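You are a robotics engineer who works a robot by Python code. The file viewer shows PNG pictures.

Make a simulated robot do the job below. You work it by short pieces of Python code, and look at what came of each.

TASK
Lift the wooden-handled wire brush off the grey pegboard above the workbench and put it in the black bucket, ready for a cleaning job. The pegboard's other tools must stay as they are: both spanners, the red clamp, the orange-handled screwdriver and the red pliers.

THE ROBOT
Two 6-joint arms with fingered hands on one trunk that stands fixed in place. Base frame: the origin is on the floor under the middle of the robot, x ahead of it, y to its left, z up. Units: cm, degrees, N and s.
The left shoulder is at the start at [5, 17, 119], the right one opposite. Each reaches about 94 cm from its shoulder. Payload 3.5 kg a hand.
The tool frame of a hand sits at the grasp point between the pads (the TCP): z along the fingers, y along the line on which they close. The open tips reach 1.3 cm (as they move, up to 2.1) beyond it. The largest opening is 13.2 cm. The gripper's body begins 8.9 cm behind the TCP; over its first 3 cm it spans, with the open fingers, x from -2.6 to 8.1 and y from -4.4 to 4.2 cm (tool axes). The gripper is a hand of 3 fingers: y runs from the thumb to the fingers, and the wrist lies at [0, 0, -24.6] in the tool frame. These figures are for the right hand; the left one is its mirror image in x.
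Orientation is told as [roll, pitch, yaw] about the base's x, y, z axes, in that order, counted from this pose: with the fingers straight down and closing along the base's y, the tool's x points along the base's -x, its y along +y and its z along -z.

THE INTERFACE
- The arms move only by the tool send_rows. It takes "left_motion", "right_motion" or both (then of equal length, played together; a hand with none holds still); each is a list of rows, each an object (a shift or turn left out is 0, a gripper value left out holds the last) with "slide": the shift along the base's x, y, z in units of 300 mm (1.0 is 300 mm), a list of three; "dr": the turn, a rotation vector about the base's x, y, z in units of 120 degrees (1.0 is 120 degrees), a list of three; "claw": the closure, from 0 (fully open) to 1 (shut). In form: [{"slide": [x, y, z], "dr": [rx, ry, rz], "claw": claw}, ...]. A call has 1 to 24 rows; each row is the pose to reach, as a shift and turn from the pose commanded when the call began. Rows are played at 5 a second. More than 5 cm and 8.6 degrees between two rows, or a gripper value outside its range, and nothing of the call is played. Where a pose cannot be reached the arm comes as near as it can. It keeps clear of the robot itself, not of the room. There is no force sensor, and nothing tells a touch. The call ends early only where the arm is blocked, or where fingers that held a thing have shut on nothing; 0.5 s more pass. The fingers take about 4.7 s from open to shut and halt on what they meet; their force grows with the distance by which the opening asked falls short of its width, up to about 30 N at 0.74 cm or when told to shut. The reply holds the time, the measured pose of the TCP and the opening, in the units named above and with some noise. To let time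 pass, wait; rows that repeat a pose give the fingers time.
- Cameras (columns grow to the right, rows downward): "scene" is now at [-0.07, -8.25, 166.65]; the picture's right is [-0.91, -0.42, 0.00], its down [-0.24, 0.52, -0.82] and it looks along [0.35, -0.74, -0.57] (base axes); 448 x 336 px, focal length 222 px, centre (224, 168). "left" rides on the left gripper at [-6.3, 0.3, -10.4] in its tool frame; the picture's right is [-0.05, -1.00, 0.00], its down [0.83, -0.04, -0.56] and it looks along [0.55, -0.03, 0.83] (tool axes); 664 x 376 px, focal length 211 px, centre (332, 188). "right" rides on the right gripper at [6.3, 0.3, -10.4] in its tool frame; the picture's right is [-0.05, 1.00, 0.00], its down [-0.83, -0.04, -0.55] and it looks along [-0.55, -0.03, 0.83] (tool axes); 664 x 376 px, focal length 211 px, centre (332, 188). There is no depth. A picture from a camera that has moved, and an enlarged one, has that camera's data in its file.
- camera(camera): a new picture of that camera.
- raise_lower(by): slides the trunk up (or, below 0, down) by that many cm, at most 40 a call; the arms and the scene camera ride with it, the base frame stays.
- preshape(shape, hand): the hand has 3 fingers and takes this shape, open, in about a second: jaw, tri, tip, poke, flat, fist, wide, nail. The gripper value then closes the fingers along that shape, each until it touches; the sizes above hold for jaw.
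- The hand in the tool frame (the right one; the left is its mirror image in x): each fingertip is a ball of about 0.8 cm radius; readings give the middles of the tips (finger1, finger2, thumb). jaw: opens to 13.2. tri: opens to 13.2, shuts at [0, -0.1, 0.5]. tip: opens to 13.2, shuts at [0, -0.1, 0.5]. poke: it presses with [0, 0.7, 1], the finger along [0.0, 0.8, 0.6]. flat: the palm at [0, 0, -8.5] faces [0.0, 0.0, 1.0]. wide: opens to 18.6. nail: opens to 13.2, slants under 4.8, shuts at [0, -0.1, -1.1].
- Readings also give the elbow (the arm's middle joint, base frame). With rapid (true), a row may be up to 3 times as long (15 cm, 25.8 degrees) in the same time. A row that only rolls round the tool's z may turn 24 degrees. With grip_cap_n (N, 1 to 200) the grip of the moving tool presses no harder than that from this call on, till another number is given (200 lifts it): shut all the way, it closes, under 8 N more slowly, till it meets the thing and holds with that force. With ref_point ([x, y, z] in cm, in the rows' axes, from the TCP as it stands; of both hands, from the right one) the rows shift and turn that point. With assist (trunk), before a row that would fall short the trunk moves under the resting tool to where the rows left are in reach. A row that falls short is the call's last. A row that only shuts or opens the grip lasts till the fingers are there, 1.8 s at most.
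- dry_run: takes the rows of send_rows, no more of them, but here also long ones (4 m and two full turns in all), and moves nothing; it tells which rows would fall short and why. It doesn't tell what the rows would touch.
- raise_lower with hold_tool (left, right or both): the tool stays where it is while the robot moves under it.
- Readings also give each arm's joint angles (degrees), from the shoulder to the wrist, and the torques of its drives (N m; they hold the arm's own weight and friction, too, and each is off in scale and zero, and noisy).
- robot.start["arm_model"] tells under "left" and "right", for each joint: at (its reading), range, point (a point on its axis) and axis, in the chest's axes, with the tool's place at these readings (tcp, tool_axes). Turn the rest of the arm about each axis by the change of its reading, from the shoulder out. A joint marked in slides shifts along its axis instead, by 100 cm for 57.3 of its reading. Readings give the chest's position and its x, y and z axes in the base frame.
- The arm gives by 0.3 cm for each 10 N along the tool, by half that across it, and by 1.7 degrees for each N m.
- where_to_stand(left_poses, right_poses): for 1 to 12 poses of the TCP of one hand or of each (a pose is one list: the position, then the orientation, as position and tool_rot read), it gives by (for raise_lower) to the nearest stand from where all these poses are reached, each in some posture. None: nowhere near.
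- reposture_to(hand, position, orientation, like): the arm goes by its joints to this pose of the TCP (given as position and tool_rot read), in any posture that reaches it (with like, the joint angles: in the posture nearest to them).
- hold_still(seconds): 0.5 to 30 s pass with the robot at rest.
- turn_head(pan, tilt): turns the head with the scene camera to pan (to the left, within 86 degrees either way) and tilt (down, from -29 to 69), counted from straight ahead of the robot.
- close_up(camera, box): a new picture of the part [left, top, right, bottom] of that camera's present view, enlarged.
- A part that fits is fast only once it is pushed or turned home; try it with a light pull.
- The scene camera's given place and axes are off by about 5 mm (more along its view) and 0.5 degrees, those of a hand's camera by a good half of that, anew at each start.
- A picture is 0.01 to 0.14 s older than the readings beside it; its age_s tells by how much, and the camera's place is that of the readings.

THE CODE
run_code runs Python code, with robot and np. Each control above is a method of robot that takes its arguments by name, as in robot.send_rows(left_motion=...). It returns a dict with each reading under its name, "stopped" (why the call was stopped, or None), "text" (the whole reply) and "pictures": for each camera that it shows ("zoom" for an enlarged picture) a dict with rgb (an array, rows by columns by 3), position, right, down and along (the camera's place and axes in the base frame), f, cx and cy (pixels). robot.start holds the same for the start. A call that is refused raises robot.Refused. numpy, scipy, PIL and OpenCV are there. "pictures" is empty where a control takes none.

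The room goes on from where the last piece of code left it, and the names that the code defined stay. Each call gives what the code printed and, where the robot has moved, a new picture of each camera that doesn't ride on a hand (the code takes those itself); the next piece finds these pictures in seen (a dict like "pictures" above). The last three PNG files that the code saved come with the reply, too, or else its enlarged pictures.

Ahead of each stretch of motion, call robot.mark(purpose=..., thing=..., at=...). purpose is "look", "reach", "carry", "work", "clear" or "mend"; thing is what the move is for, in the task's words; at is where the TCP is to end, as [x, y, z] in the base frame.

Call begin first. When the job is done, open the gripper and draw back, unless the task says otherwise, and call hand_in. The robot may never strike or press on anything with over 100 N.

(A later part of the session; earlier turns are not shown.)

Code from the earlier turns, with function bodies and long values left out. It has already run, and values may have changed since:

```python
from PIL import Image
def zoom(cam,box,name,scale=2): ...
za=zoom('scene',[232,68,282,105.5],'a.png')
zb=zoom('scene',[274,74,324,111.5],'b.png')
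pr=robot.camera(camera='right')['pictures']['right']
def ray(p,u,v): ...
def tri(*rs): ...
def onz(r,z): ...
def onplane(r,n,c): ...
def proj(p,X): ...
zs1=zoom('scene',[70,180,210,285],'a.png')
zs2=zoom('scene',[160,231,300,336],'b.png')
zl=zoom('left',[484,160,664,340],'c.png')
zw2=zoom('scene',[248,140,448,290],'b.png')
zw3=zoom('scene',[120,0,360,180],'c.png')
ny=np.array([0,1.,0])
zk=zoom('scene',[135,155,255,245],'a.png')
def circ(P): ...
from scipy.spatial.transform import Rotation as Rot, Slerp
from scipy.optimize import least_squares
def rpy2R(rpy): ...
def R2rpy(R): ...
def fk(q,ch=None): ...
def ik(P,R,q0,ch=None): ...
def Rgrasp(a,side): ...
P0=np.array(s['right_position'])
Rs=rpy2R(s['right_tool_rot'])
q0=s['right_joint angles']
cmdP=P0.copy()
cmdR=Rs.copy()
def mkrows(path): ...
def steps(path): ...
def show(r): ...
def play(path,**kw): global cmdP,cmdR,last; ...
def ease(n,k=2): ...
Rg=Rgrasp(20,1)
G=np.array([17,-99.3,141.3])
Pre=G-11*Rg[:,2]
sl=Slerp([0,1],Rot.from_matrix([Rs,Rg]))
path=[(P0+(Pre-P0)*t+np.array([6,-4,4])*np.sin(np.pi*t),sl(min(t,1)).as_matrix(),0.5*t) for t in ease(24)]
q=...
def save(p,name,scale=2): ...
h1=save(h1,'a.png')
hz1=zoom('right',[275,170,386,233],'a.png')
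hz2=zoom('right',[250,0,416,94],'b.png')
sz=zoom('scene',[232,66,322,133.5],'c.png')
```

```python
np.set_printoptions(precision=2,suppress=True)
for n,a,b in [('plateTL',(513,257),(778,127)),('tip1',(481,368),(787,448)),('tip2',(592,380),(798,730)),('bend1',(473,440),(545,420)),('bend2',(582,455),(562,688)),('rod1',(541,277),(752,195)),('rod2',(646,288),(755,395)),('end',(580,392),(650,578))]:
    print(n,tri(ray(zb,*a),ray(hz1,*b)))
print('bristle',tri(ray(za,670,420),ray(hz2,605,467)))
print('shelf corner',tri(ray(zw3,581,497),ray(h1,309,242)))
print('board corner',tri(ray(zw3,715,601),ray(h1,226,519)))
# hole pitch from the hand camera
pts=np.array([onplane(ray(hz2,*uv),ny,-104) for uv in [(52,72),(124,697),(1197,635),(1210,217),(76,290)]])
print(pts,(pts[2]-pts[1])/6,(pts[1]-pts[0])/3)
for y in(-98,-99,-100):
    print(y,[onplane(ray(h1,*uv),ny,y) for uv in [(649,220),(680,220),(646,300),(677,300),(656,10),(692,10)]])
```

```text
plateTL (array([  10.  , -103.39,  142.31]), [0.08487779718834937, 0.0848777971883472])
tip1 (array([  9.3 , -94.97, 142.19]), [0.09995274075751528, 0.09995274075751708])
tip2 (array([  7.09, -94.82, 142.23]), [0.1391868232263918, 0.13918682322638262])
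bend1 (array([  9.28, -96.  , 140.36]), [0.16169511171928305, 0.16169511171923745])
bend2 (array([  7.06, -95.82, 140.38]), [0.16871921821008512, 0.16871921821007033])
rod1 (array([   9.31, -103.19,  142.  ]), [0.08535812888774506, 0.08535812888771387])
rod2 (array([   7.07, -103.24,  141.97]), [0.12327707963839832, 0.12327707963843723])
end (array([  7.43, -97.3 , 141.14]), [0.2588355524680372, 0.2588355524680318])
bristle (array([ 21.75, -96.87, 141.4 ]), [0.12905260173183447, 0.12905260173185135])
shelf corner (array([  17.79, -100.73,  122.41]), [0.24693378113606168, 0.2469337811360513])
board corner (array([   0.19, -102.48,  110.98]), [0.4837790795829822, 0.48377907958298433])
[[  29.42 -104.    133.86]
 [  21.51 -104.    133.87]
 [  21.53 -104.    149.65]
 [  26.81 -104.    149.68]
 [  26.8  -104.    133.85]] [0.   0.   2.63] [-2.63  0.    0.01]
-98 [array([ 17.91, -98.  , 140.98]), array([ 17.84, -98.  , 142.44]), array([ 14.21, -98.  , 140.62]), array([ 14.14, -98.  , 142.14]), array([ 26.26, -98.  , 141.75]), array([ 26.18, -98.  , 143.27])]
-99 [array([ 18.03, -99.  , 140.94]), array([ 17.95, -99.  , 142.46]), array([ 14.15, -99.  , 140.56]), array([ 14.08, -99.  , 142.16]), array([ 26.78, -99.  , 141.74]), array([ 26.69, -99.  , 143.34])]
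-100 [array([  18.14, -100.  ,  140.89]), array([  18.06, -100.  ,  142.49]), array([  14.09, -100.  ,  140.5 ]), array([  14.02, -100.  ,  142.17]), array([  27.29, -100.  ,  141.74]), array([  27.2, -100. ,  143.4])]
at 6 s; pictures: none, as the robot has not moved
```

```python
Rg2=Rot.from_euler('y',-5.2,degrees=True).as_matrix()@Rg
Hc=np.array([16.3,-97.25,141.57])
off=np.array(last['right_position'])-cmdP
G=Hc-0.4*Rg2[:,2]
def seg(P1,R1,n,c0=None,c1=None,k=1,Pa=None,Ra=None):
    Pa=cmdP if Pa is None else Pa;Ra=cmdR if Ra is None else Ra
    sl=Slerp([0,1],Rot.from_matrix([Ra,R1]))
    return [(Pa+(P1-Pa)*t,sl(min(t,1)).as_matrix(),None if c0 is None else c0+(c1-c0)*t) for t in ease(n,k)]
path=seg(G-off,Rg2,6,0.5,0.7)
print(Rg2,steps(path))
robot.mark(purpose='reach',thing='wooden-handled wire brush',at=G.tolist())
r=play(path)
h2=save(robot.camera(camera='right')['pictures']['right'],'a.png')
sz2=zoom('scene',[232,60,322,127.5],'b.png')
```

```text
[[ 0.94 -0.09  0.34]
 [ 0.34  0.   -0.94]
 [ 0.09  1.    0.03]] (np.float64(1.6869623167653136), np.float64(1.0400000000000036))
stopped None
time 8.3
right_position [16.14, -96.92, 141.29]
right_tool_rot [91.6, 4.6, -159.9]
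right_opening 3.85
right_fingertips [[1.21, 2.65, 0.55], [-1.22, 2.72, 0.46], [0.0, -2.91, 0.4]]
right_joint angles [87.3, 111.0, 0.0, 10.7, 43.1, -25.6, -35.1]
right_joint torques [0.19, 12.7, -1.7, 8.69, 0.26, 0.81, 0.09]
chest position [-0.02, -0.12, 118.95]
cmd [ 16.07 -96.91 141.22] [  91.78    4.89 -159.92]
at 8 s; pictures: scene, a.png, b.png
```

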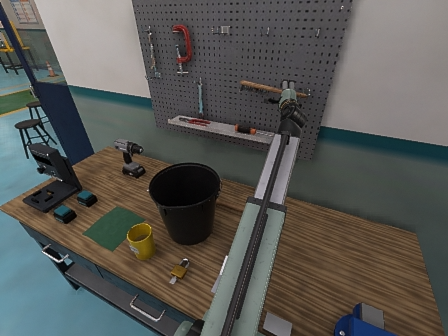

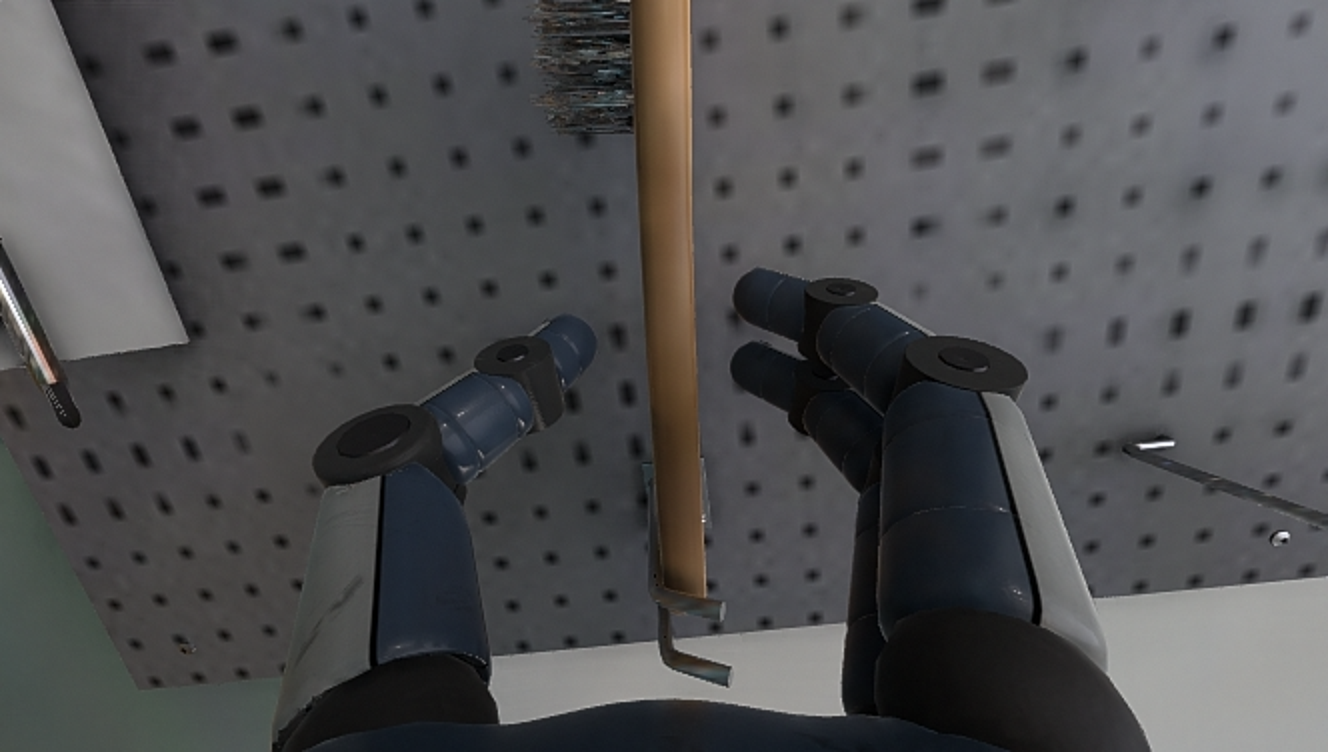

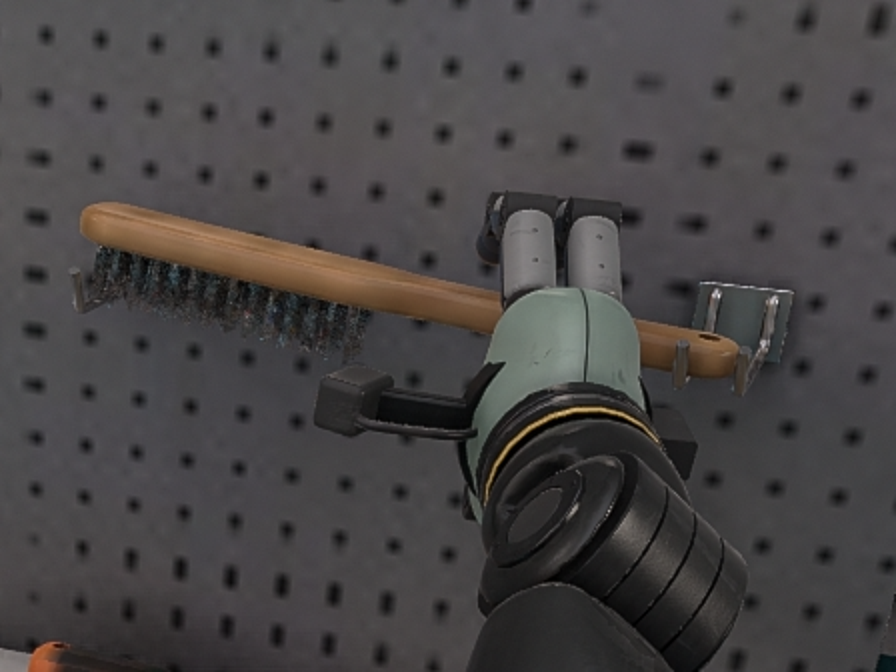

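```python
for n,a,b in [('plateTL',(704,458),(778,127)),('tip1',(722,610),(787,448)),('tip2',(729,677),(798,730)),('bend1',(657,593),(545,420)),('bend2',(667,657),(562,688))]:
    print(n,tri(ray(h2,*a),ray(hz1,*b)))
print(tri(ray(h2,635,134),ray(hz2,605,467)))
hz3=zoom('right',[250,110,416,204],'a.png')
hz4=zoom('right',[260,255,426,349],'b.png')
def edges(p,row):
    im=p['rgb'].astype(float);m=(im[row-1:row+2,:,0]-im[row-1:row+2,:,2]).mean(0)/(im[row-1:row+2,:,0].mean(0)+1)
    k=np.where(m>0.17)[0];return k.min(),k.max()+1
for p,rows in((hz2,[300,370]),(hz1,[3,60]),(hz3,[5,100,200,300,370])):
    for row in rows:
        a,b=edges(p,row);out=[]
        for y in(-96,-97,-98):
            A=onplane(ray(p,2*a,2*row),ny,y);B=onplane(ray(p,2*b,2*row),ny,y);out.append([(A[0]+B[0])/2,(A[2]+B[2])/2,np.linalg.norm(A-B)])
        print(a,b,np.array(out).ravel())
Rm=rpy2R(last['right_tool_rot']);print([np.array(last['right_position'])+Rm@np.array(t) for t in last['right_fingertips']])
```

```text
plateTL (array([  10.2 , -102.16,  142.25]), [0.021575593283993635, 0.02157559328400324])
tip1 (array([  9.46, -94.34, 142.1 ]), [0.007065010524153622, 0.0070650105240634455])
tip2 (array([  7.25, -94.32, 142.08]), [0.021770989332287216, 0.0217709893323758])
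bend1 (array([  9.46, -95.19, 140.3 ]), [0.01578449836392135, 0.015784498363901903])
bend2 (array([  7.32, -95.07, 140.31]), [0.013889715093242407, 0.013889715093247382])
(array([ 21.49, -95.72, 141.42]), [0.033992553445518825, 0.03399255344551472])
301 367 [ 20.35 141.96   1.35  20.6  141.96   1.42  20.86 141.97   1.49]
298 364 [ 19.02 141.84   1.38  19.21 141.83   1.45  19.39 141.83   1.52]
286 376 [ 12.47 141.31   1.37  12.31 141.27   1.44  12.15 141.24   1.52]
286 374 [ 11.58 141.25   1.36  11.38 141.21   1.43  11.17 141.17   1.5 ]
278 385 [ 19.49 141.9    1.33  19.6  141.9    1.45  19.71 141.9    1.57]
283 387 [ 18.35 141.79   1.33  18.35 141.78   1.45  18.36 141.77   1.56]
289 640 [ 16.86 143.3    4.58  16.74 143.42   4.99  16.61 143.55   5.4 ]
295 394 [ 15.74 141.57   1.33  15.51 141.55   1.45  15.28 141.52   1.57]
300 614 [ 14.56 142.97   4.3   14.22 143.07   4.69  13.89 143.16   5.07]
[array([ 17.24, -97.03, 144.04]), array([ 14.92, -97.77, 143.92]), array([ 16.52, -97.29, 138.4 ])]
at 8 s; pictures: a.png, b.png
```

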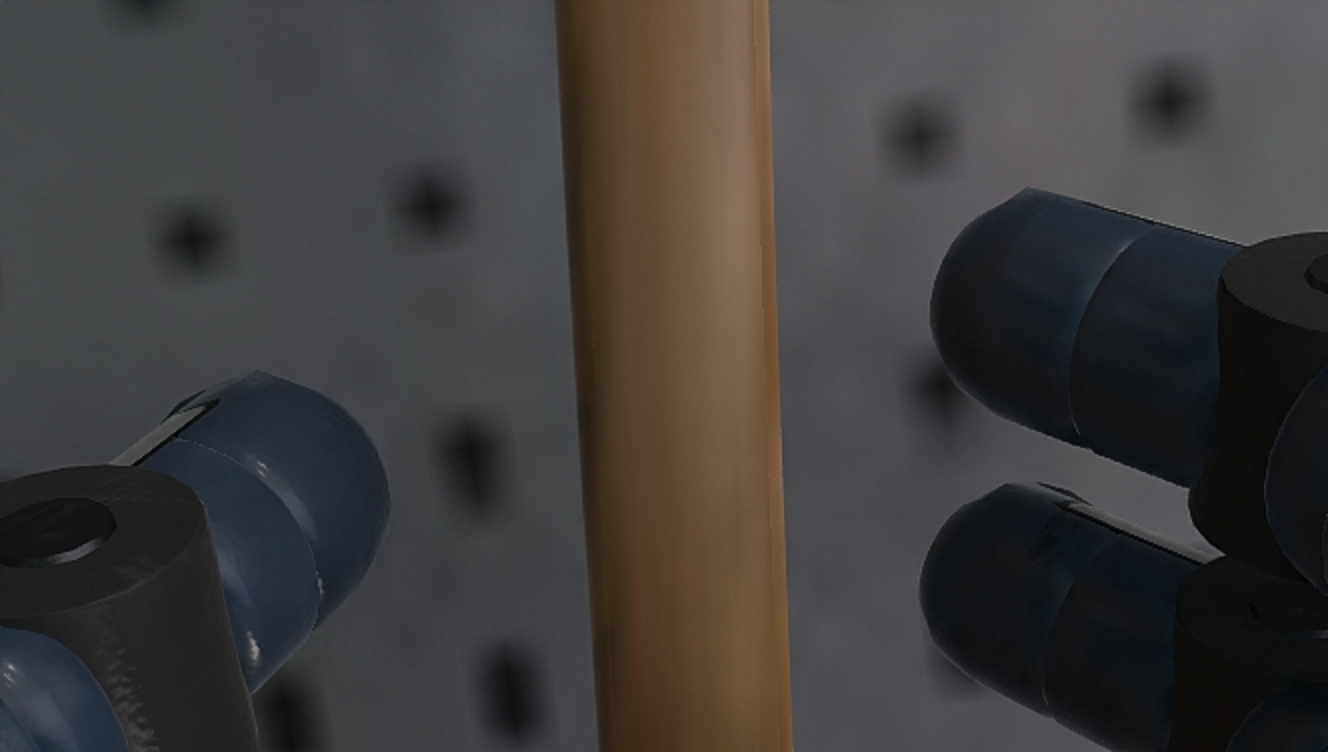

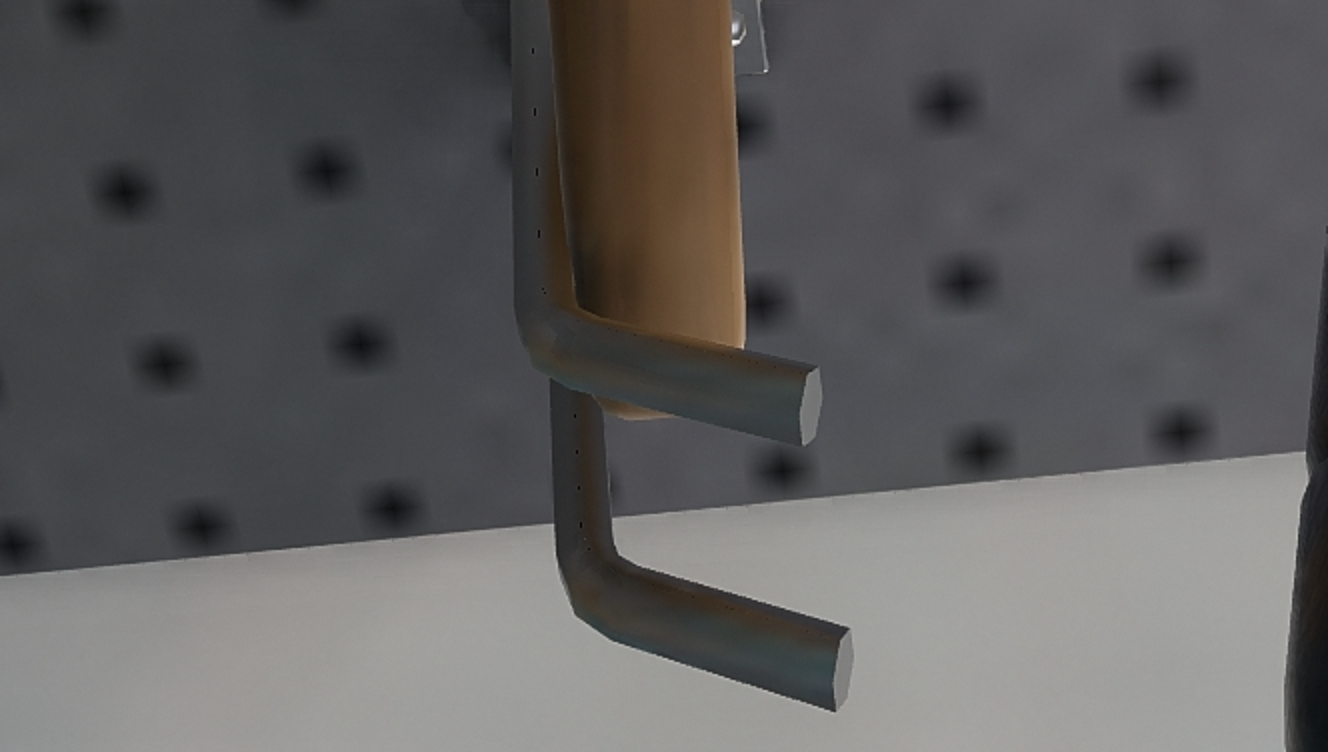

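```python
print('end',tri(ray(hz4,640,420),ray(hz1,630,578)))
for n,a,b in [('tip1',(811,405),(787,448)),('tip2',(843,670),(798,730))]:
    print(n,tri(ray(hz4,*a),ray(hz1,*b)))
tips=[np.array(last['right_position'])+Rm@np.array(t) for t in last['right_fingertips']]
print([proj(hz3,t) for t in tips],[0.8*2*hz3['f']/((t-hz3['position'])@hz3['along']) for t in tips])
# scene-camera bias from hook tips
T1=tri(ray(hz4,811,405),ray(hz1,787,448))[0];T2=tri(ray(hz4,843,670),ray(hz1,798,730))[0]
b1=proj(zb,T1)-[481,368];b2=proj(zb,T2)-[592,380];print(b1,b2,proj(zb,[10.2,-102.16,142.25])-[513,257])
bias=(b1+b2)/2
for z in (141.5,141.6,141.7): print('hole',onz(ray(zb,*(np.array([527,358])+bias)),z))
for p,uv in ((zb,(270,345)),(zb,(10,287)),(za,(890,420)),(za,(660,372)),(za,(400,308))):
    for y in(-96,-97,-98):
        X=onplane(ray(p,*(np.array(uv)+bias)),ny,y);print(X,round(X[2]-(141.55+0.085*(X[0]-15.5)),2),end=' ')
    print()
```

```text
end (array([  7.8 , -96.08, 140.8 ]), [0.010704057864281486, 0.010704057864306098])
tip1 (array([  9.48, -94.27, 142.1 ]), [0.0004068165035858952, 0.00040681650361590137])
tip2 (array([  7.26, -94.29, 142.1 ]), [0.0012568711666574447, 0.0012568711666971482])
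[array([1008.54,  317.55]), array([999.73, 611.61]), array([253.9 , 512.85])] [np.float64(113.44671732904244), np.float64(102.50548949065303), np.float64(107.11594232275161)]
[-14.11  17.17] [-12.57  19.07] [-17.41  18.92]
hole [  8.93 -97.45 141.5 ]
hole [  8.9  -97.09 141.6 ]
hole [  8.86 -96.74 141.7 ]
[ 14.01 -96.   141.52] 0.1 [ 14.17 -97.   141.23] -0.2 [ 14.33 -98.   140.95] -0.5 
[ 19.69 -96.   142.05] 0.14 [ 19.92 -97.   141.77] -0.15 [ 20.14 -98.   141.49] -0.45 
[ 16.89 -96.   141.85] 0.18 [ 17.08 -97.   141.57] -0.12 [ 17.28 -98.   141.29] -0.42 
[ 22.   -96.   142.26] 0.16 [ 22.25 -97.   141.98] -0.14 [ 22.5 -98.  141.7] -0.44 
[ 28.01 -96.   142.95] 0.34 [ 28.33 -97.   142.68] 0.04 [ 28.65 -98.   142.41] -0.26
at 8 s; pictures: none, as the robot has not moved
```

```python
G2=cmdP+np.array([0,0.6,0.2])
robot.mark(purpose='reach',thing='wooden-handled wire brush',at=G2.tolist())
r=play([(G2,cmdR,0.74),(G2,cmdR,1.0)])
h3=save(robot.camera(camera='right')['pictures']['right'],'a.png')
sz3=zoom('scene',[232,60,322,127.5],'b.png')
```

```text
stopped None
time 10.4
right_position [16.0, -96.19, 141.6]
right_tool_rot [91.8, 4.6, -159.9]
right_opening 0.96
right_fingertips [[1.16, 1.13, 0.49], [-1.16, 1.05, 0.51], [-0.03, -1.27, 0.31]]
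right_joint angles [87.3, 111.5, 0.0, 10.4, 42.5, -25.9, -34.4]
right_joint torques [0.33, 12.28, -1.68, 8.92, 0.33, 0.89, 0.02]
chest position [-0.02, -0.12, 118.94]
cmd [ 16.07 -96.31 141.42] [  91.78    4.89 -159.92]
at 10 s; pictures: scene, a.png, b.png
```

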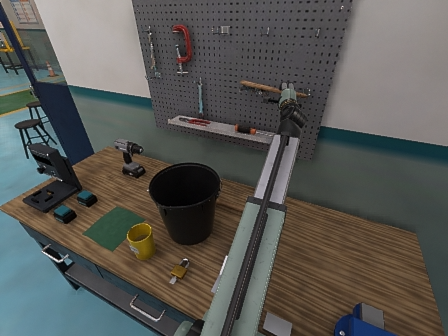

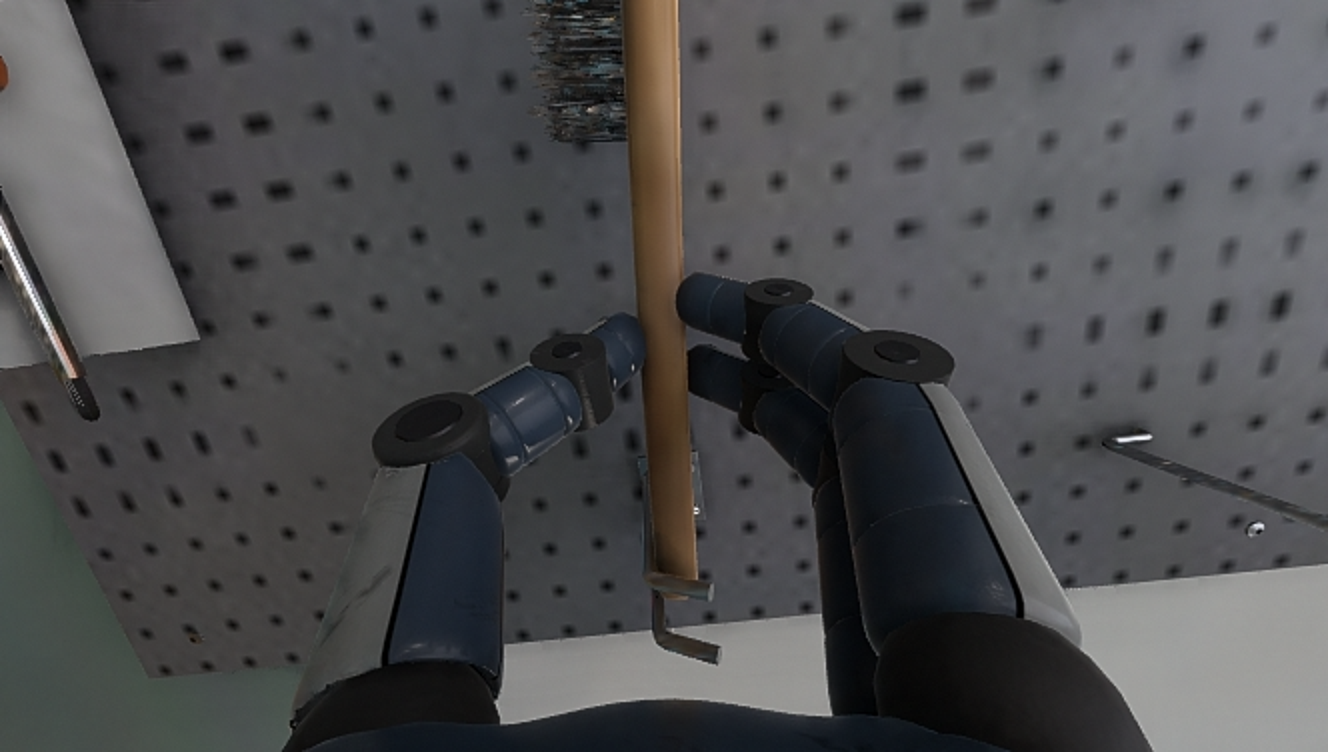

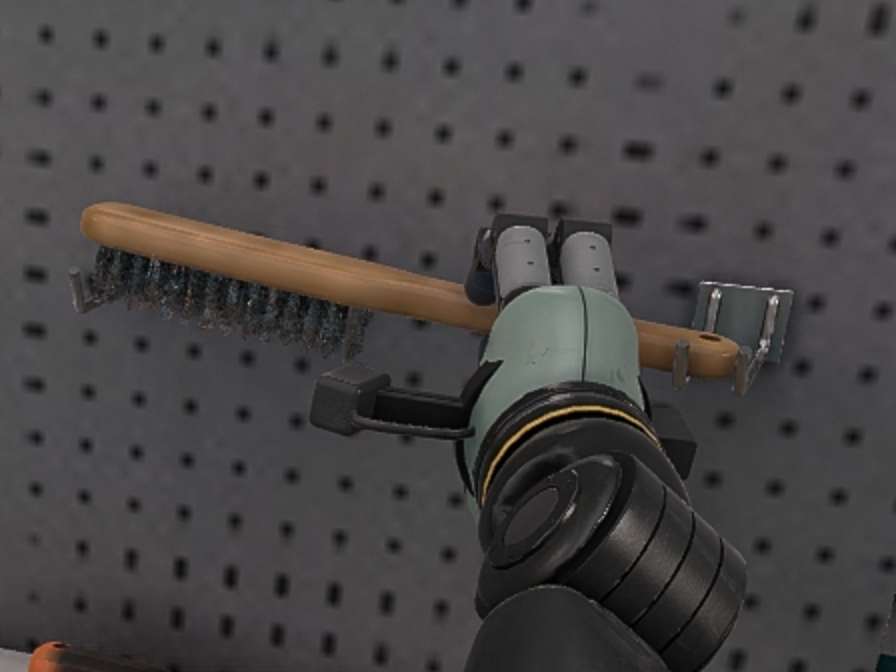

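```python
Pg=np.array(last['right_position']);Rgm=rpy2R(last['right_tool_rot'])
L=cmdP+np.array([0,0,4.5])
robot.mark(purpose='carry',thing='wooden-handled wire brush',at=L.tolist())
r=play(seg(L,cmdR,5))
h4=save(robot.camera(camera='right')['pictures']['right'],'a.png')
sz4=zoom('scene',[232,52,322,119.5],'b.png')
```

```text
stopped None
time 11.9
right_position [16.14, -96.39, 145.92]
right_tool_rot [91.9, 4.8, -160.0]
right_opening 0.97
right_fingertips [[1.16, 1.13, 0.49], [-1.18, 1.19, 0.56], [-0.03, -1.27, 0.31]]
right_joint angles [87.2, 115.1, 0.0, 11.4, 38.0, -28.5, -29.1]
right_joint torques [-0.07, 13.61, -1.86, 10.55, 0.39, 1.16, 0.21]
chest position [-0.02, -0.14, 118.94]
cmd [ 16.07 -96.31 145.92] [  91.78    4.89 -159.92]
at 12 s; pictures: scene, a.png, b.png
```

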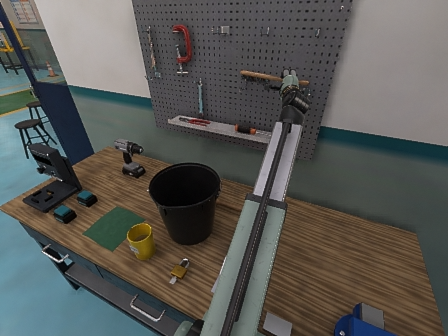

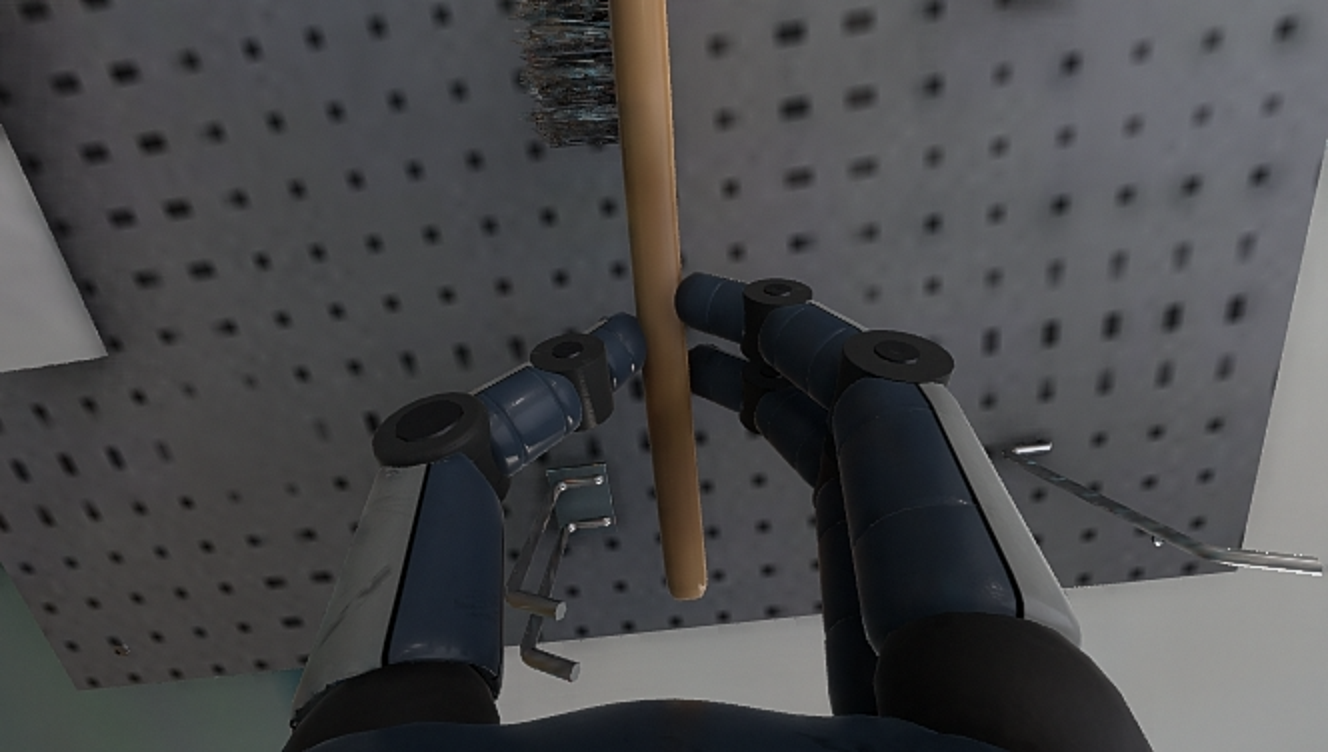

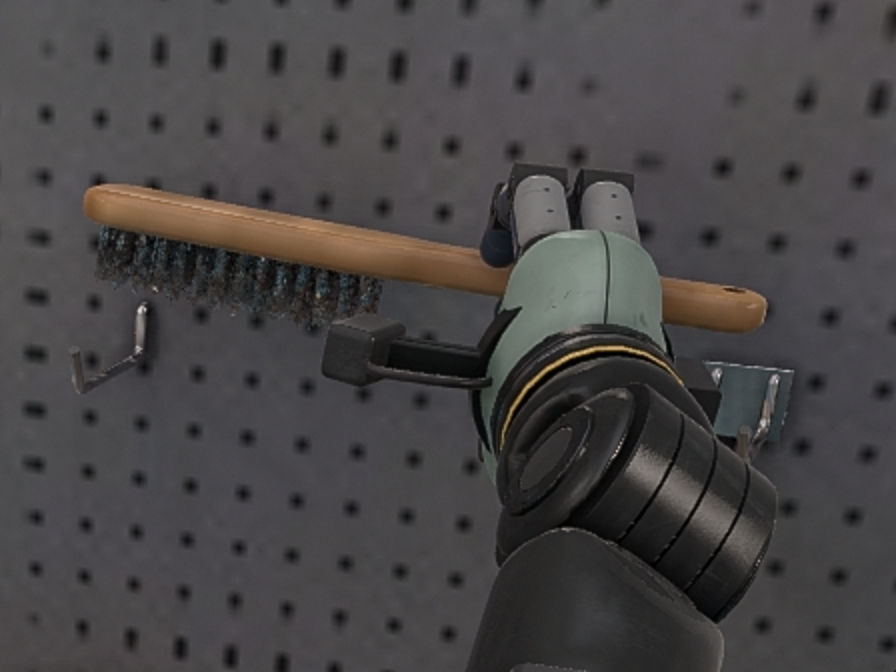

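```python
Hw=onplane(ray(za,*(np.array([150,258])+bias)),ny,-96.8);Ew=np.array([7.75,-96.6,140.9]);print(Hw,np.linalg.norm(Hw-Ew))
Hw2=onplane(ray(sz4,*(np.array([83,204])+bias*1106/1991)),ny,-96.9);Ew2=onplane(ray(sz4,*(np.array([767,310])+bias*1106/1991)),ny,-96.8)
Pm=np.array(last['right_position']);Rm=rpy2R(last['right_tool_rot'])
print(Rgm.T@(Hw-Pg),Rgm.T@(Ew-Pg));Ht=Rm.T@(Hw2-Pm);Et=Rm.T@(Ew2-Pm);print(Ht,Et)
u=(Ht-Et)/np.linalg.norm(Ht-Et);n=np.array([0,1.,0]);n-=u*(n@u);n/=np.linalg.norm(n);w=np.cross(u,n)
Bt=np.c_[u,n,w]
brush=[Ht+u*a+n*b+w*c for a,cs in((0,.7),(-1,1.5),(-12,1.5)) for b in(-.7,.7) for c in(-cs,cs)]+[Ht+u*a-3.0*n+w*c for a in(-1,-12) for c in(-1.2,1.2)]+[Et+u*a+n*b+w*c for a,cs in((0,.5),(1,1.2)) for b in(-.7,.7) for c in(-cs,cs)]
brush=np.array(brush)
def Rplace(psi,th,roll=0):
    psi,th=np.radians([psi,th]);d=np.array([np.cos(psi),np.sin(psi),0]);U=d*np.cos(th)-np.array([0,0,np.sin(th)]);W=-d*np.sin(th)-np.array([0,0,np.cos(th)])
    return Rot.from_rotvec(U*np.radians(roll)).as_matrix()@np.c_[U,np.cross(W,U),W]@Bt.T,d
C=np.array([43.2,-64.7,85.6])
qn=last['right_joint angles']
for psi in (0,20,40,60,80):
    Rp,d=Rplace(psi,44);Pp=C-4.5*d+[0,0,13.5]
    print(psi,round(np.degrees(Rot.from_matrix(Rp@cmdR.T).magnitude())),ik(Pp,Rp,[50,95,0,10,0,-90,0]))
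    for roll in(0,-15):
        Rq,_=Rplace(psi,48,roll);print('    ',roll,ik(Pp+[0,0,30],Rq,[50,115,0,10,0,-90,0]))
```

```text
[ 34.32 -96.8  143.18] 26.67091318204567
[17.07 -0.01  6.87] [-7.92  0.01 -2.45]
[17.04 -0.64  6.72] [-8.16  0.53 -2.52]
0 99 [  47.41   92.42    0.     12.83  -18.87 -107.56   41.42]
     0 [  46.4   116.05    0.     17.64  -27.99 -131.93   29.7 ]
     -15 [  42.96  117.32    0.     15.1   -35.1  -121.71   22.74]
20 94 [  46.57   92.49    0.     11.87  -22.6  -100.78   22.93]
     0 [  45.28  116.79    0.     16.57  -31.39 -124.12   10.6 ]
     -15 [  43.38  118.56    0.     13.54  -33.49 -112.5     5.24]
40 92 [ 46.27  92.56   0.    10.8  -23.93 -93.02   4.7 ]
     0 [  44.81  117.69    0.     15.35  -31.26 -115.79   -7.04]
     -15 [  44.93  119.74    0.     12.17  -28.41 -103.77  -12.33]
60 93 [ 46.6   92.65   0.     9.72 -22.66 -84.99 -13.97]
     0 [  45.14  118.65    0.     14.13  -28.03 -107.71  -24.29]
     -15 [ 47.51 120.65   0.    11.2  -20.21 -96.5  -30.74]
80 98 [ 47.56  92.72   0.     8.79 -18.63 -77.61 -33.81]
     0 [  46.31  119.56    0.     13.06  -22.   -100.66  -41.94]
     -15 [ 50.79 121.06   0.    10.78  -9.55 -91.73 -50.16]
at 12 s; pictures: none, as the robot has not moved
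```

```python
Rp,d=Rplace(55,44);Rb,_=Rplace(55,47,-6)
Bp=C-4.2*d+[0,0,44]
def bez(ctrl,n,k=2):
    ts=np.linspace(0,1,400)[:,None];a,b,c,e=map(np.array,ctrl)
    X=(1-ts)**3*a+3*(1-ts)**2*ts*b+3*(1-ts)*ts**2*c+ts**3*e
    sarr=np.r_[0,np.cumsum(np.linalg.norm(np.diff(X,axis=0),axis=1))]
    f=ease(n,k)
    return f,np.array([np.interp(f*sarr[-1],sarr,X[:,i]) for i in range(3)]).T
f,X=bez([cmdP,cmdP+[0,20,1.5],Bp+[-4,-2,15],Bp],22,3)
sl=Slerp([0,1],Rot.from_matrix([cmdR,Rb]))
def sm(t): t=np.clip(t,0,1);return 0.5*t+0.5*t*t*(3-2*t)
path=[(x,sl(sm((t-0.1)/0.9)).as_matrix(),None) for t,x in zip(f,X)]
print(steps(path));q=qn
for P,R,c in path:
    q=ik(P,R,q);W=P+brush@R.T;print(P,q,'ymin %.1f zmin %.1f'%(W[:,1].min(),W[:,2].min()))
print(robot.dry_run(right_motion=mkrows(path))['text'])
```

```text
(np.float64(2.4635213462632004), np.float64(6.4750971105724675))
[ 16.08 -95.69 145.96] [ 87.36 115.31   0.    11.19  38.   -28.85 -28.97] ymin -97.7 zmin 143.4
[ 16.13 -94.47 146.05] [ 87.25 115.88   0.    10.58  37.18 -29.23 -28.09] ymin -96.4 zmin 143.5
[ 16.32 -92.63 146.15] [ 86.95 116.74   0.     9.67  35.76 -29.77 -26.61] ymin -94.6 zmin 143.6
[ 16.77 -90.21 146.25] [ 86.4  118.44   0.     8.65  32.29 -32.25 -24.1 ] ymin -92.2 zmin 143.5
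[ 17.47 -87.85 146.27] [ 85.58 120.69   0.     7.9   27.76 -36.64 -21.67] ymin -89.8 zmin 142.9
[ 18.41 -85.57 146.22] [ 84.34 123.09   0.     7.35  23.15 -41.78 -19.72] ymin -87.5 zmin 141.8
[ 19.58 -83.41 146.08] [ 82.6  125.51   0.     7.04  18.54 -47.49 -18.31] ymin -85.4 zmin 140.4
[ 20.95 -81.38 145.83] [ 80.31 127.78   0.     6.96  13.9  -53.57 -17.39] ymin -83.6 zmin 138.9
[ 22.5  -79.5  145.46] [ 77.49 129.75   0.     7.12   9.24 -59.83 -16.91] ymin -82.0 zmin 137.2
[ 24.19 -77.78 144.96] [ 74.2  131.29   0.     7.49   4.56 -66.08 -16.79] ymin -80.5 zmin 135.5
[ 25.98 -76.21 144.33] [ 70.58 132.29   0.     8.04  -0.06 -72.17 -16.98] ymin -79.2 zmin 133.7
[ 27.85 -74.8  143.54] [ 66.8  132.71   0.     8.72  -4.53 -77.97 -17.4 ] ymin -78.2 zmin 131.9
[ 29.74 -73.54 142.6 ] [ 63.03 132.55   0.     9.48  -8.72 -83.39 -17.99] ymin -77.2 zmin 130.1
[ 31.63 -72.42 141.49] [ 59.46 131.86   0.    10.29 -12.54 -88.35 -18.69] ymin -76.5 zmin 128.2
[ 33.48 -71.43 140.19] [ 56.19 130.71   0.    11.08 -15.91 -92.79 -19.44] ymin -75.8 zmin 126.4
[ 35.24 -70.58 138.69] [ 53.31 129.17   0.    11.82 -18.78 -96.66 -20.19] ymin -75.3 zmin 124.6
[ 36.86 -69.84 137.  ] [ 50.86 127.34   0.    12.46 -21.15 -99.92 -20.88] ymin -74.8 zmin 122.8
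[ 38.3  -69.22 135.1 ] [  48.84  125.3     0.     12.96  -23.04 -102.52  -21.47] ymin -74.5 zmin 120.9
[ 39.51 -68.71 133.01] [  47.24  123.14    0.     13.29  -24.47 -104.43  -21.9 ] ymin -74.2 zmin 118.8
[ 40.23 -68.4  131.34] [  46.31  121.49    0.     13.42  -25.26 -105.38  -22.1 ] ymin -74.1 zmin 117.1
[ 40.62 -68.22 130.19] [  45.81  120.39    0.     13.43  -25.66 -105.78  -22.15] ymin -74.0 zmin 116.0
[ 40.79 -68.14 129.6 ] [  45.6   119.84    0.     13.42  -25.83 -105.9   -22.15] ymin -74.0 zmin 115.4
every row is in reach
right fingertips at the last pose, as now bent (base frame): [[42.2, -68.0, 128.8], [41.1, -69.8, 129.9], [39.6, -67.5, 129.3]]
at 12 s; pictures: scene
```

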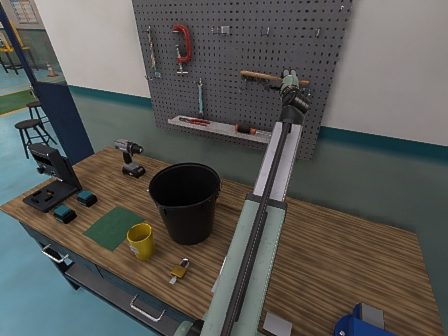

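```python
robot.mark(purpose='carry',thing='wooden-handled wire brush',at=(C-4.5*d+[0,0,13.5]).tolist())
r=play(path)
h5=save(robot.camera(camera='right')['pictures']['right'],'a.png')
sz5=zoom('scene',[90,70,290,220],'b.png')
```

```text
stopped None
time 16.7
right_position [40.71, -68.14, 129.65]
right_tool_rot [6.8, -26.7, -125.6]
right_opening 0.98
right_fingertips [[1.16, 1.13, 0.49], [-1.19, 1.12, 0.53], [-0.03, -1.27, 0.31]]
right_joint angles [45.4, 120.0, 0.0, 13.5, -26.0, -106.1, -21.8]
right_joint torques [0.42, 12.1, -1.83, 12.62, -0.32, 0.47, 0.09]
chest position [0.15, 0.04, 118.89]
cmd [ 40.79 -68.14 129.6 ] [   6.62  -26.72 -125.3 ]
at 17 s; pictures: scene, a.png, b.png
```

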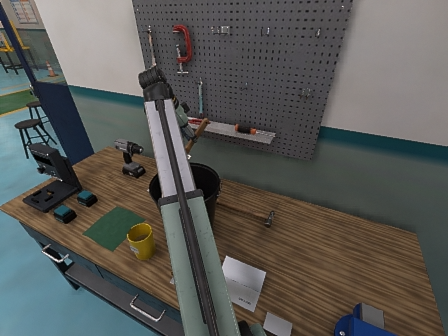

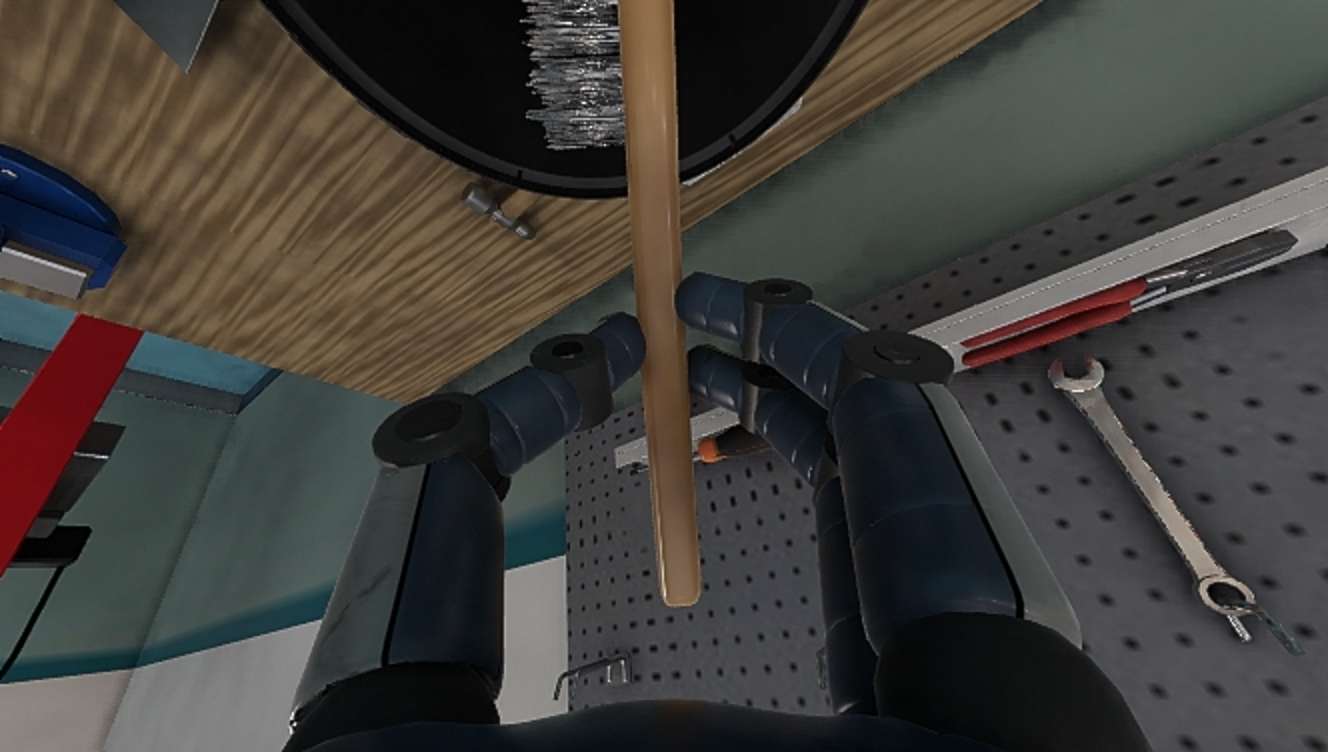

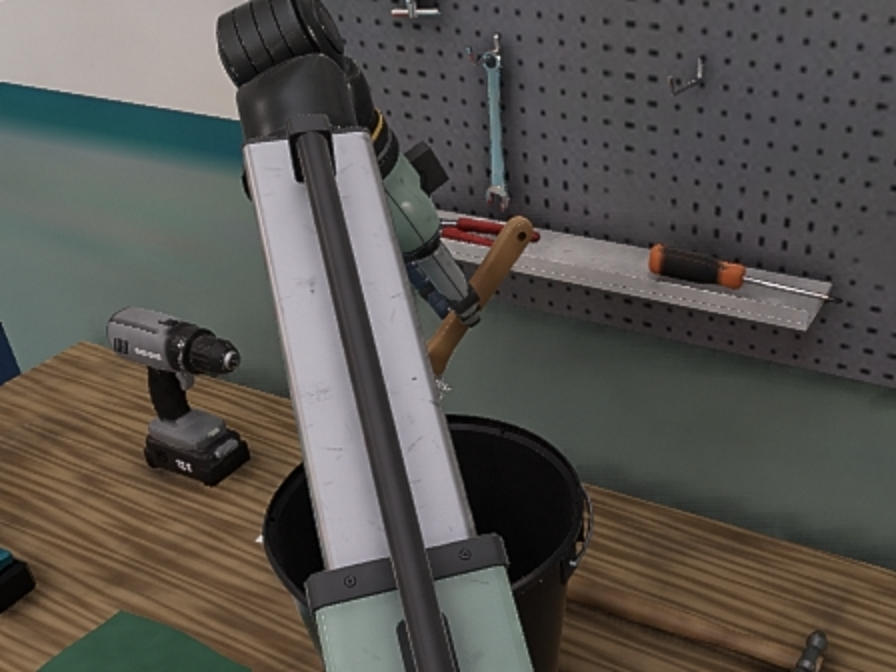

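```python
rimh=[(262,3),(310,62),(370,118),(440,163),(520,188),(600,198),(700,177),(760,138),(820,75),(865,5)]
for z in (109.5,110.5,111.4,112.5):
    pts=np.array([onz(ray(h5,*uv),z) for uv in rimh]);print(z,circ(pts),np.linalg.norm(pts[:,:2]-C[:2],axis=1))
Pm=np.array(last['right_position']);Rm=rpy2R(last['right_tool_rot'])
print('rib',tri(ray(h5,520,175),ray(zk,627,203)),tri(ray(h5,733,141),ray(zk,503,85)))
print('card',tri(ray(h5,187,72),ray(zs2,680,265)))
piv=np.array([0,0,.45])
Ee=Rgm.T@(np.array([7.8,-96.08,140.8])-Pg);Bb=Rgm.T@(np.array([21.49,-95.72,141.42])-Pg)
print('h3',proj(h3,Pg+Rgm@Ee),proj(h3,Pg+Rgm@Bb))
Hole=Rgm.T@(np.array([8.87,-96.8,141.68])-Pg)
for a in(0,-2,-4):
    Q=Rot.from_euler('y',a,degrees=True).as_matrix()
    print(a,proj(h5,Pm+Rm@(piv+Q@(Ee-piv))),proj(h5,Pm+Rm@(piv+Q@(Bb-piv))),proj(sz5,Pm+Rm@(piv+Q@(Hole-piv))))
hz5=zoom('right',[120,0,450,187],'a.png')
im=(255*(hz5['rgb']/255.)**0.5).astype(np.uint8);Image.fromarray(im).resize((1328,752)).save('a.png')
```

```text
109.5 (array([ 42.95, -63.12]), np.float64(15.474341580584104), np.float64(0.1889640715533256)) [16.12 16.21 16.12 15.71 14.68 14.2  14.08 13.96 13.97 14.02]
110.5 (array([ 43.07, -62.97]), np.float64(14.896077694912412), np.float64(0.1819026339018414)) [15.51 15.56 15.43 15.   13.95 13.45 13.33 13.25 13.31 13.41]
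111.4 (array([ 43.18, -62.84]), np.float64(14.37564019780866), np.float64(0.17554734001550315)) [14.97 14.99 14.82 14.35 13.29 12.77 12.66 12.61 12.72 12.86]
112.5 (array([ 43.31, -62.68]), np.float64(13.73954992357029), np.float64(0.16777975859886624)) [14.32 14.29 14.08 13.57 12.49 11.94 11.84 11.83 12.   12.2 ]
rib (array([ 31.38, -69.93, 111.36]), [0.46967500614223523, 0.4696750061422006]) (array([ 43.02, -76.95, 111.22]), [0.509285237497129, 0.5092852374971051])
card (array([  5.29, -54.29,  89.96]), [0.6774249778370488, 0.6774249778370605])
h3 [675.84 596.99] [630.7  144.09]
0 [669.24 596.95] [620.8  145.19] [510.24 238.3 ]
-2 [669.14 602.99] [621.59 146.11] [508.2  236.84]
-4 [669.01 608.99] [622.37 147.3 ] [506.09 235.46]
at 17 s; pictures: a.png
```

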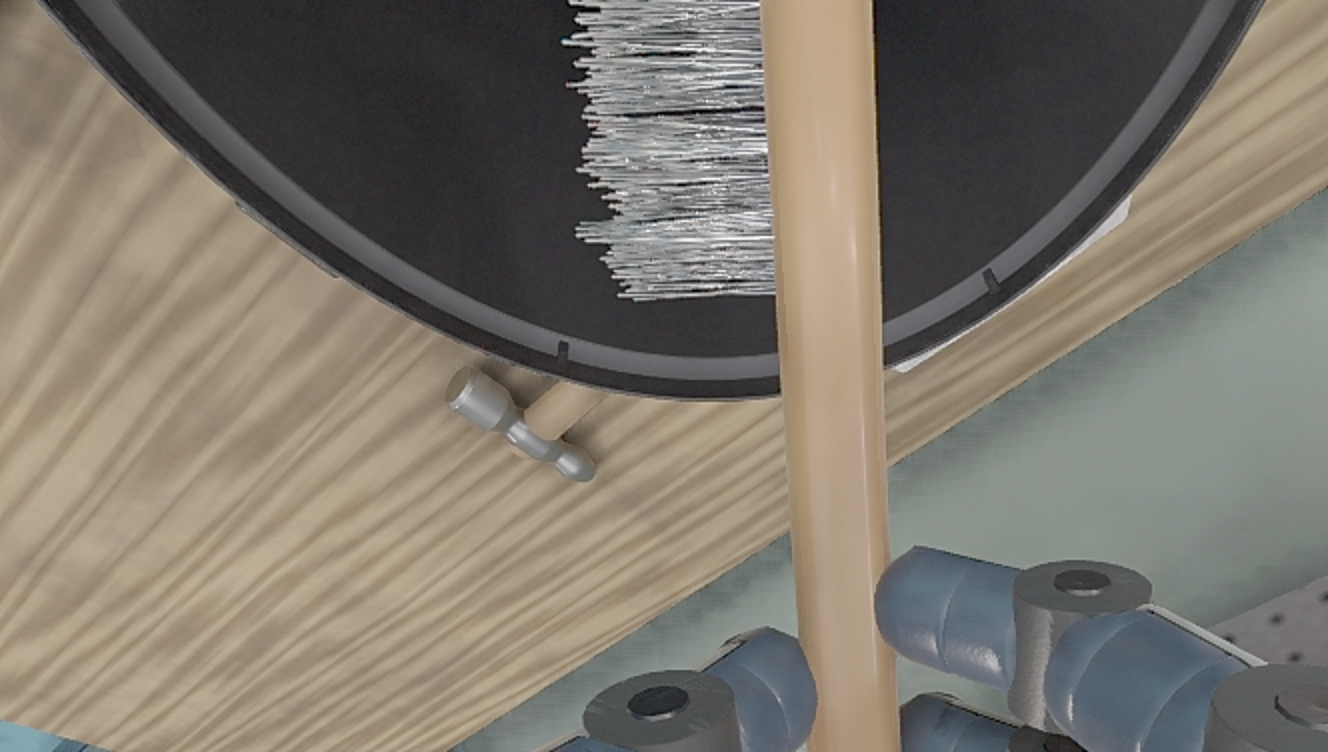

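```python
obs=[]
for a,b in [((425,158),(985,576)),((680,265),(834,692)),((384,277),(852,526)),((640,394),(725,642)),((328,387),(750,521)),((121,250),(930,412))]:
    obs.append([(0,zs2,a),(2,zl,b)])
obs[1].append((1,h5,(187,72)))
for a,b in [((275,460),(181,83)),((490,254),(41,88))]: obs.append([(0,zs1,a),(1,pr,b)])
obs+=[[(0,zb,(513,257)),(1,hz1,(778,127)),(1,h2,(704,458)),(1,h4,(606,462))],
[(0,zb,(481,368)),(1,hz1,(787,448)),(1,hz4,(811,405)),(1,h4,(560,610))],
[(0,zb,(592,380)),(1,hz1,(798,730)),(1,hz4,(843,670)),(1,h4,(573,672))],
[(0,zk,(627,203)),(1,hz5,(563,352))],[(0,zk,(503,85)),(1,hz5,(991,280))],
[(0,zw3,(581,497)),(1,h1,(309,242)),(1,h2,(188,343)),(1,h4,(107,355))],
[(0,zw2,(284,95)),(1,h1,(226,519)),(1,h2,(140,689)),(1,h4,(78,689))],
[(0,zw2,(87,382)),(1,hz5,(460,385)),(2,zl,(1158,631))]]
def adj(p,e):
    p=dict(p);M=np.c_[p['right'],p['down'],p['along']];M2=M@Rot.from_rotvec(np.radians(e[3:])).as_matrix()
    p['position']=np.array(p['position'])+M@e[:3];p['right'],p['down'],p['along']=M2.T;return p
X0=np.array([tri(*[ray(p,*uv) for c,p,uv in o])[0] for o in obs])
base_uv=[(zk,uv) for uv in [(272,620),(300,648),(345,670),(460,667),(520,640),(560,605),(580,570)]]+[(zs2,uv) for uv in [(80,50),(125,82),(185,92),(250,80),(300,48)]]
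rimh2=[(37,0),(130,108),(235,203),(350,283),(470,347),(600,391),(720,402),(930,350),(1050,270),(1150,175),(1220,75),(1260,8)]
rims=[(105,250),(130,180),(200,115),(290,73),(400,57),(500,68),(580,105),(625,160),(637,215)]
sig=np.array([[.4,.4,.8,.4,.4,.4],[.25,.25,.4,.3,.3,.3],[.25,.25,.4,.3,.3,.3]])
def res(x):
    E=x[:18].reshape(3,6);cx,cy,zt,zr,r0,r1=x[18:24];X=x[24:].reshape(-1,3);out=[(E/sig).ravel()]
    for o,Xi in zip(obs,X):
        for c,p,uv in o:
            oo,dd=ray(adj(p,E[c]),*uv);D=np.linalg.norm(Xi-oo);out.append(np.cross(Xi-oo,dd)/(0.05+0.0015*D))
    for t,uv in zip(tips,[(1043,305),(1022,590),(282,495)]):
        oo,dd=ray(adj(hz3,E[1]),*uv);out.append(np.cross(t-oo,dd)/0.1)
    out.append([(X[i,2]-zt-h)/0.15 for i,h in((2,.1),(3,.1),(4,.1),(6,.15),(7,.15))])
    out.append([(np.linalg.norm(onz(ray(adj(p,E[0]),*uv),zt)[:2]-[cx,cy])-r0)/0.25 for p,uv in base_uv])
    out.append([(np.linalg.norm(onz(ray(adj(zk,E[0]),*uv),zr)[:2]-[cx,cy])-r1)/0.25 for uv in rims])
    out.append([(np.linalg.norm(onz(ray(adj(hz5,E[1]),*uv),zr)[:2]-[cx,cy])-r1)/0.25 for uv in rimh2])
    return np.concatenate(out)
sol=least_squares(res,np.r_[np.zeros(18),43,-64,85,111,10.3,14,X0.ravel()],loss='soft_l1')
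E=sol.x[:18].reshape(3,6);print(E,sol.x[18:24],sol.cost,len(sol.fun),np.abs(sol.fun).max())
print(np.sqrt(np.diag(np.linalg.inv(sol.jac.T@sol.jac)))[18:24]);print(sol.x[24:].reshape(-1,3));print(sol.fun[-33:])
```

```text
[[-0.11  0.05 -0.84 -0.37 -0.26  0.32]
 [-0.19  0.09  0.1  -0.11 -0.   -0.14]
 [-0.03  0.08 -0.07 -0.13  0.04  0.15]] [ 42.94 -62.89  85.96 112.25  10.24  13.74] 9.740558618497332 197 1.1143617591249504
[0.12 0.19 0.34 0.27 0.17 0.16]
[[  21.04  -53.97   89.42]
 [   5.07  -53.83   89.54]
 [  20.95  -47.93   86.06]
 [   5.2   -47.83   86.09]
 [  21.    -40.9    86.02]
 [  35.12  -41.91   87.89]
 [  65.07  -37.71   86.14]
 [  64.68  -57.41   86.1 ]
 [   9.97 -102.64  142.06]
 [   9.34  -94.42  141.9 ]
 [   7.14  -94.39  141.9 ]
 [  31.38  -69.53  111.29]
 [  43.01  -76.32  111.23]
 [  18.04 -102.66  120.59]
 [  -0.02 -102.86  109.86]
 [  11.02  -76.78   87.52]]
[ 0.    0.14  0.35 -0.03  0.25  0.59  0.45 -0.62 -0.3  -0.32 -0.02 -0.51
  0.25 -0.28 -0.26  0.69  0.19 -0.09 -0.58 -0.73  0.47  0.1   0.48  0.32
 -0.21 -0.38 -0.15 -0.2  -0.13 -0.15  0.47  0.13  0.09]
at 17 s; pictures: none, as the robot has not moved
```

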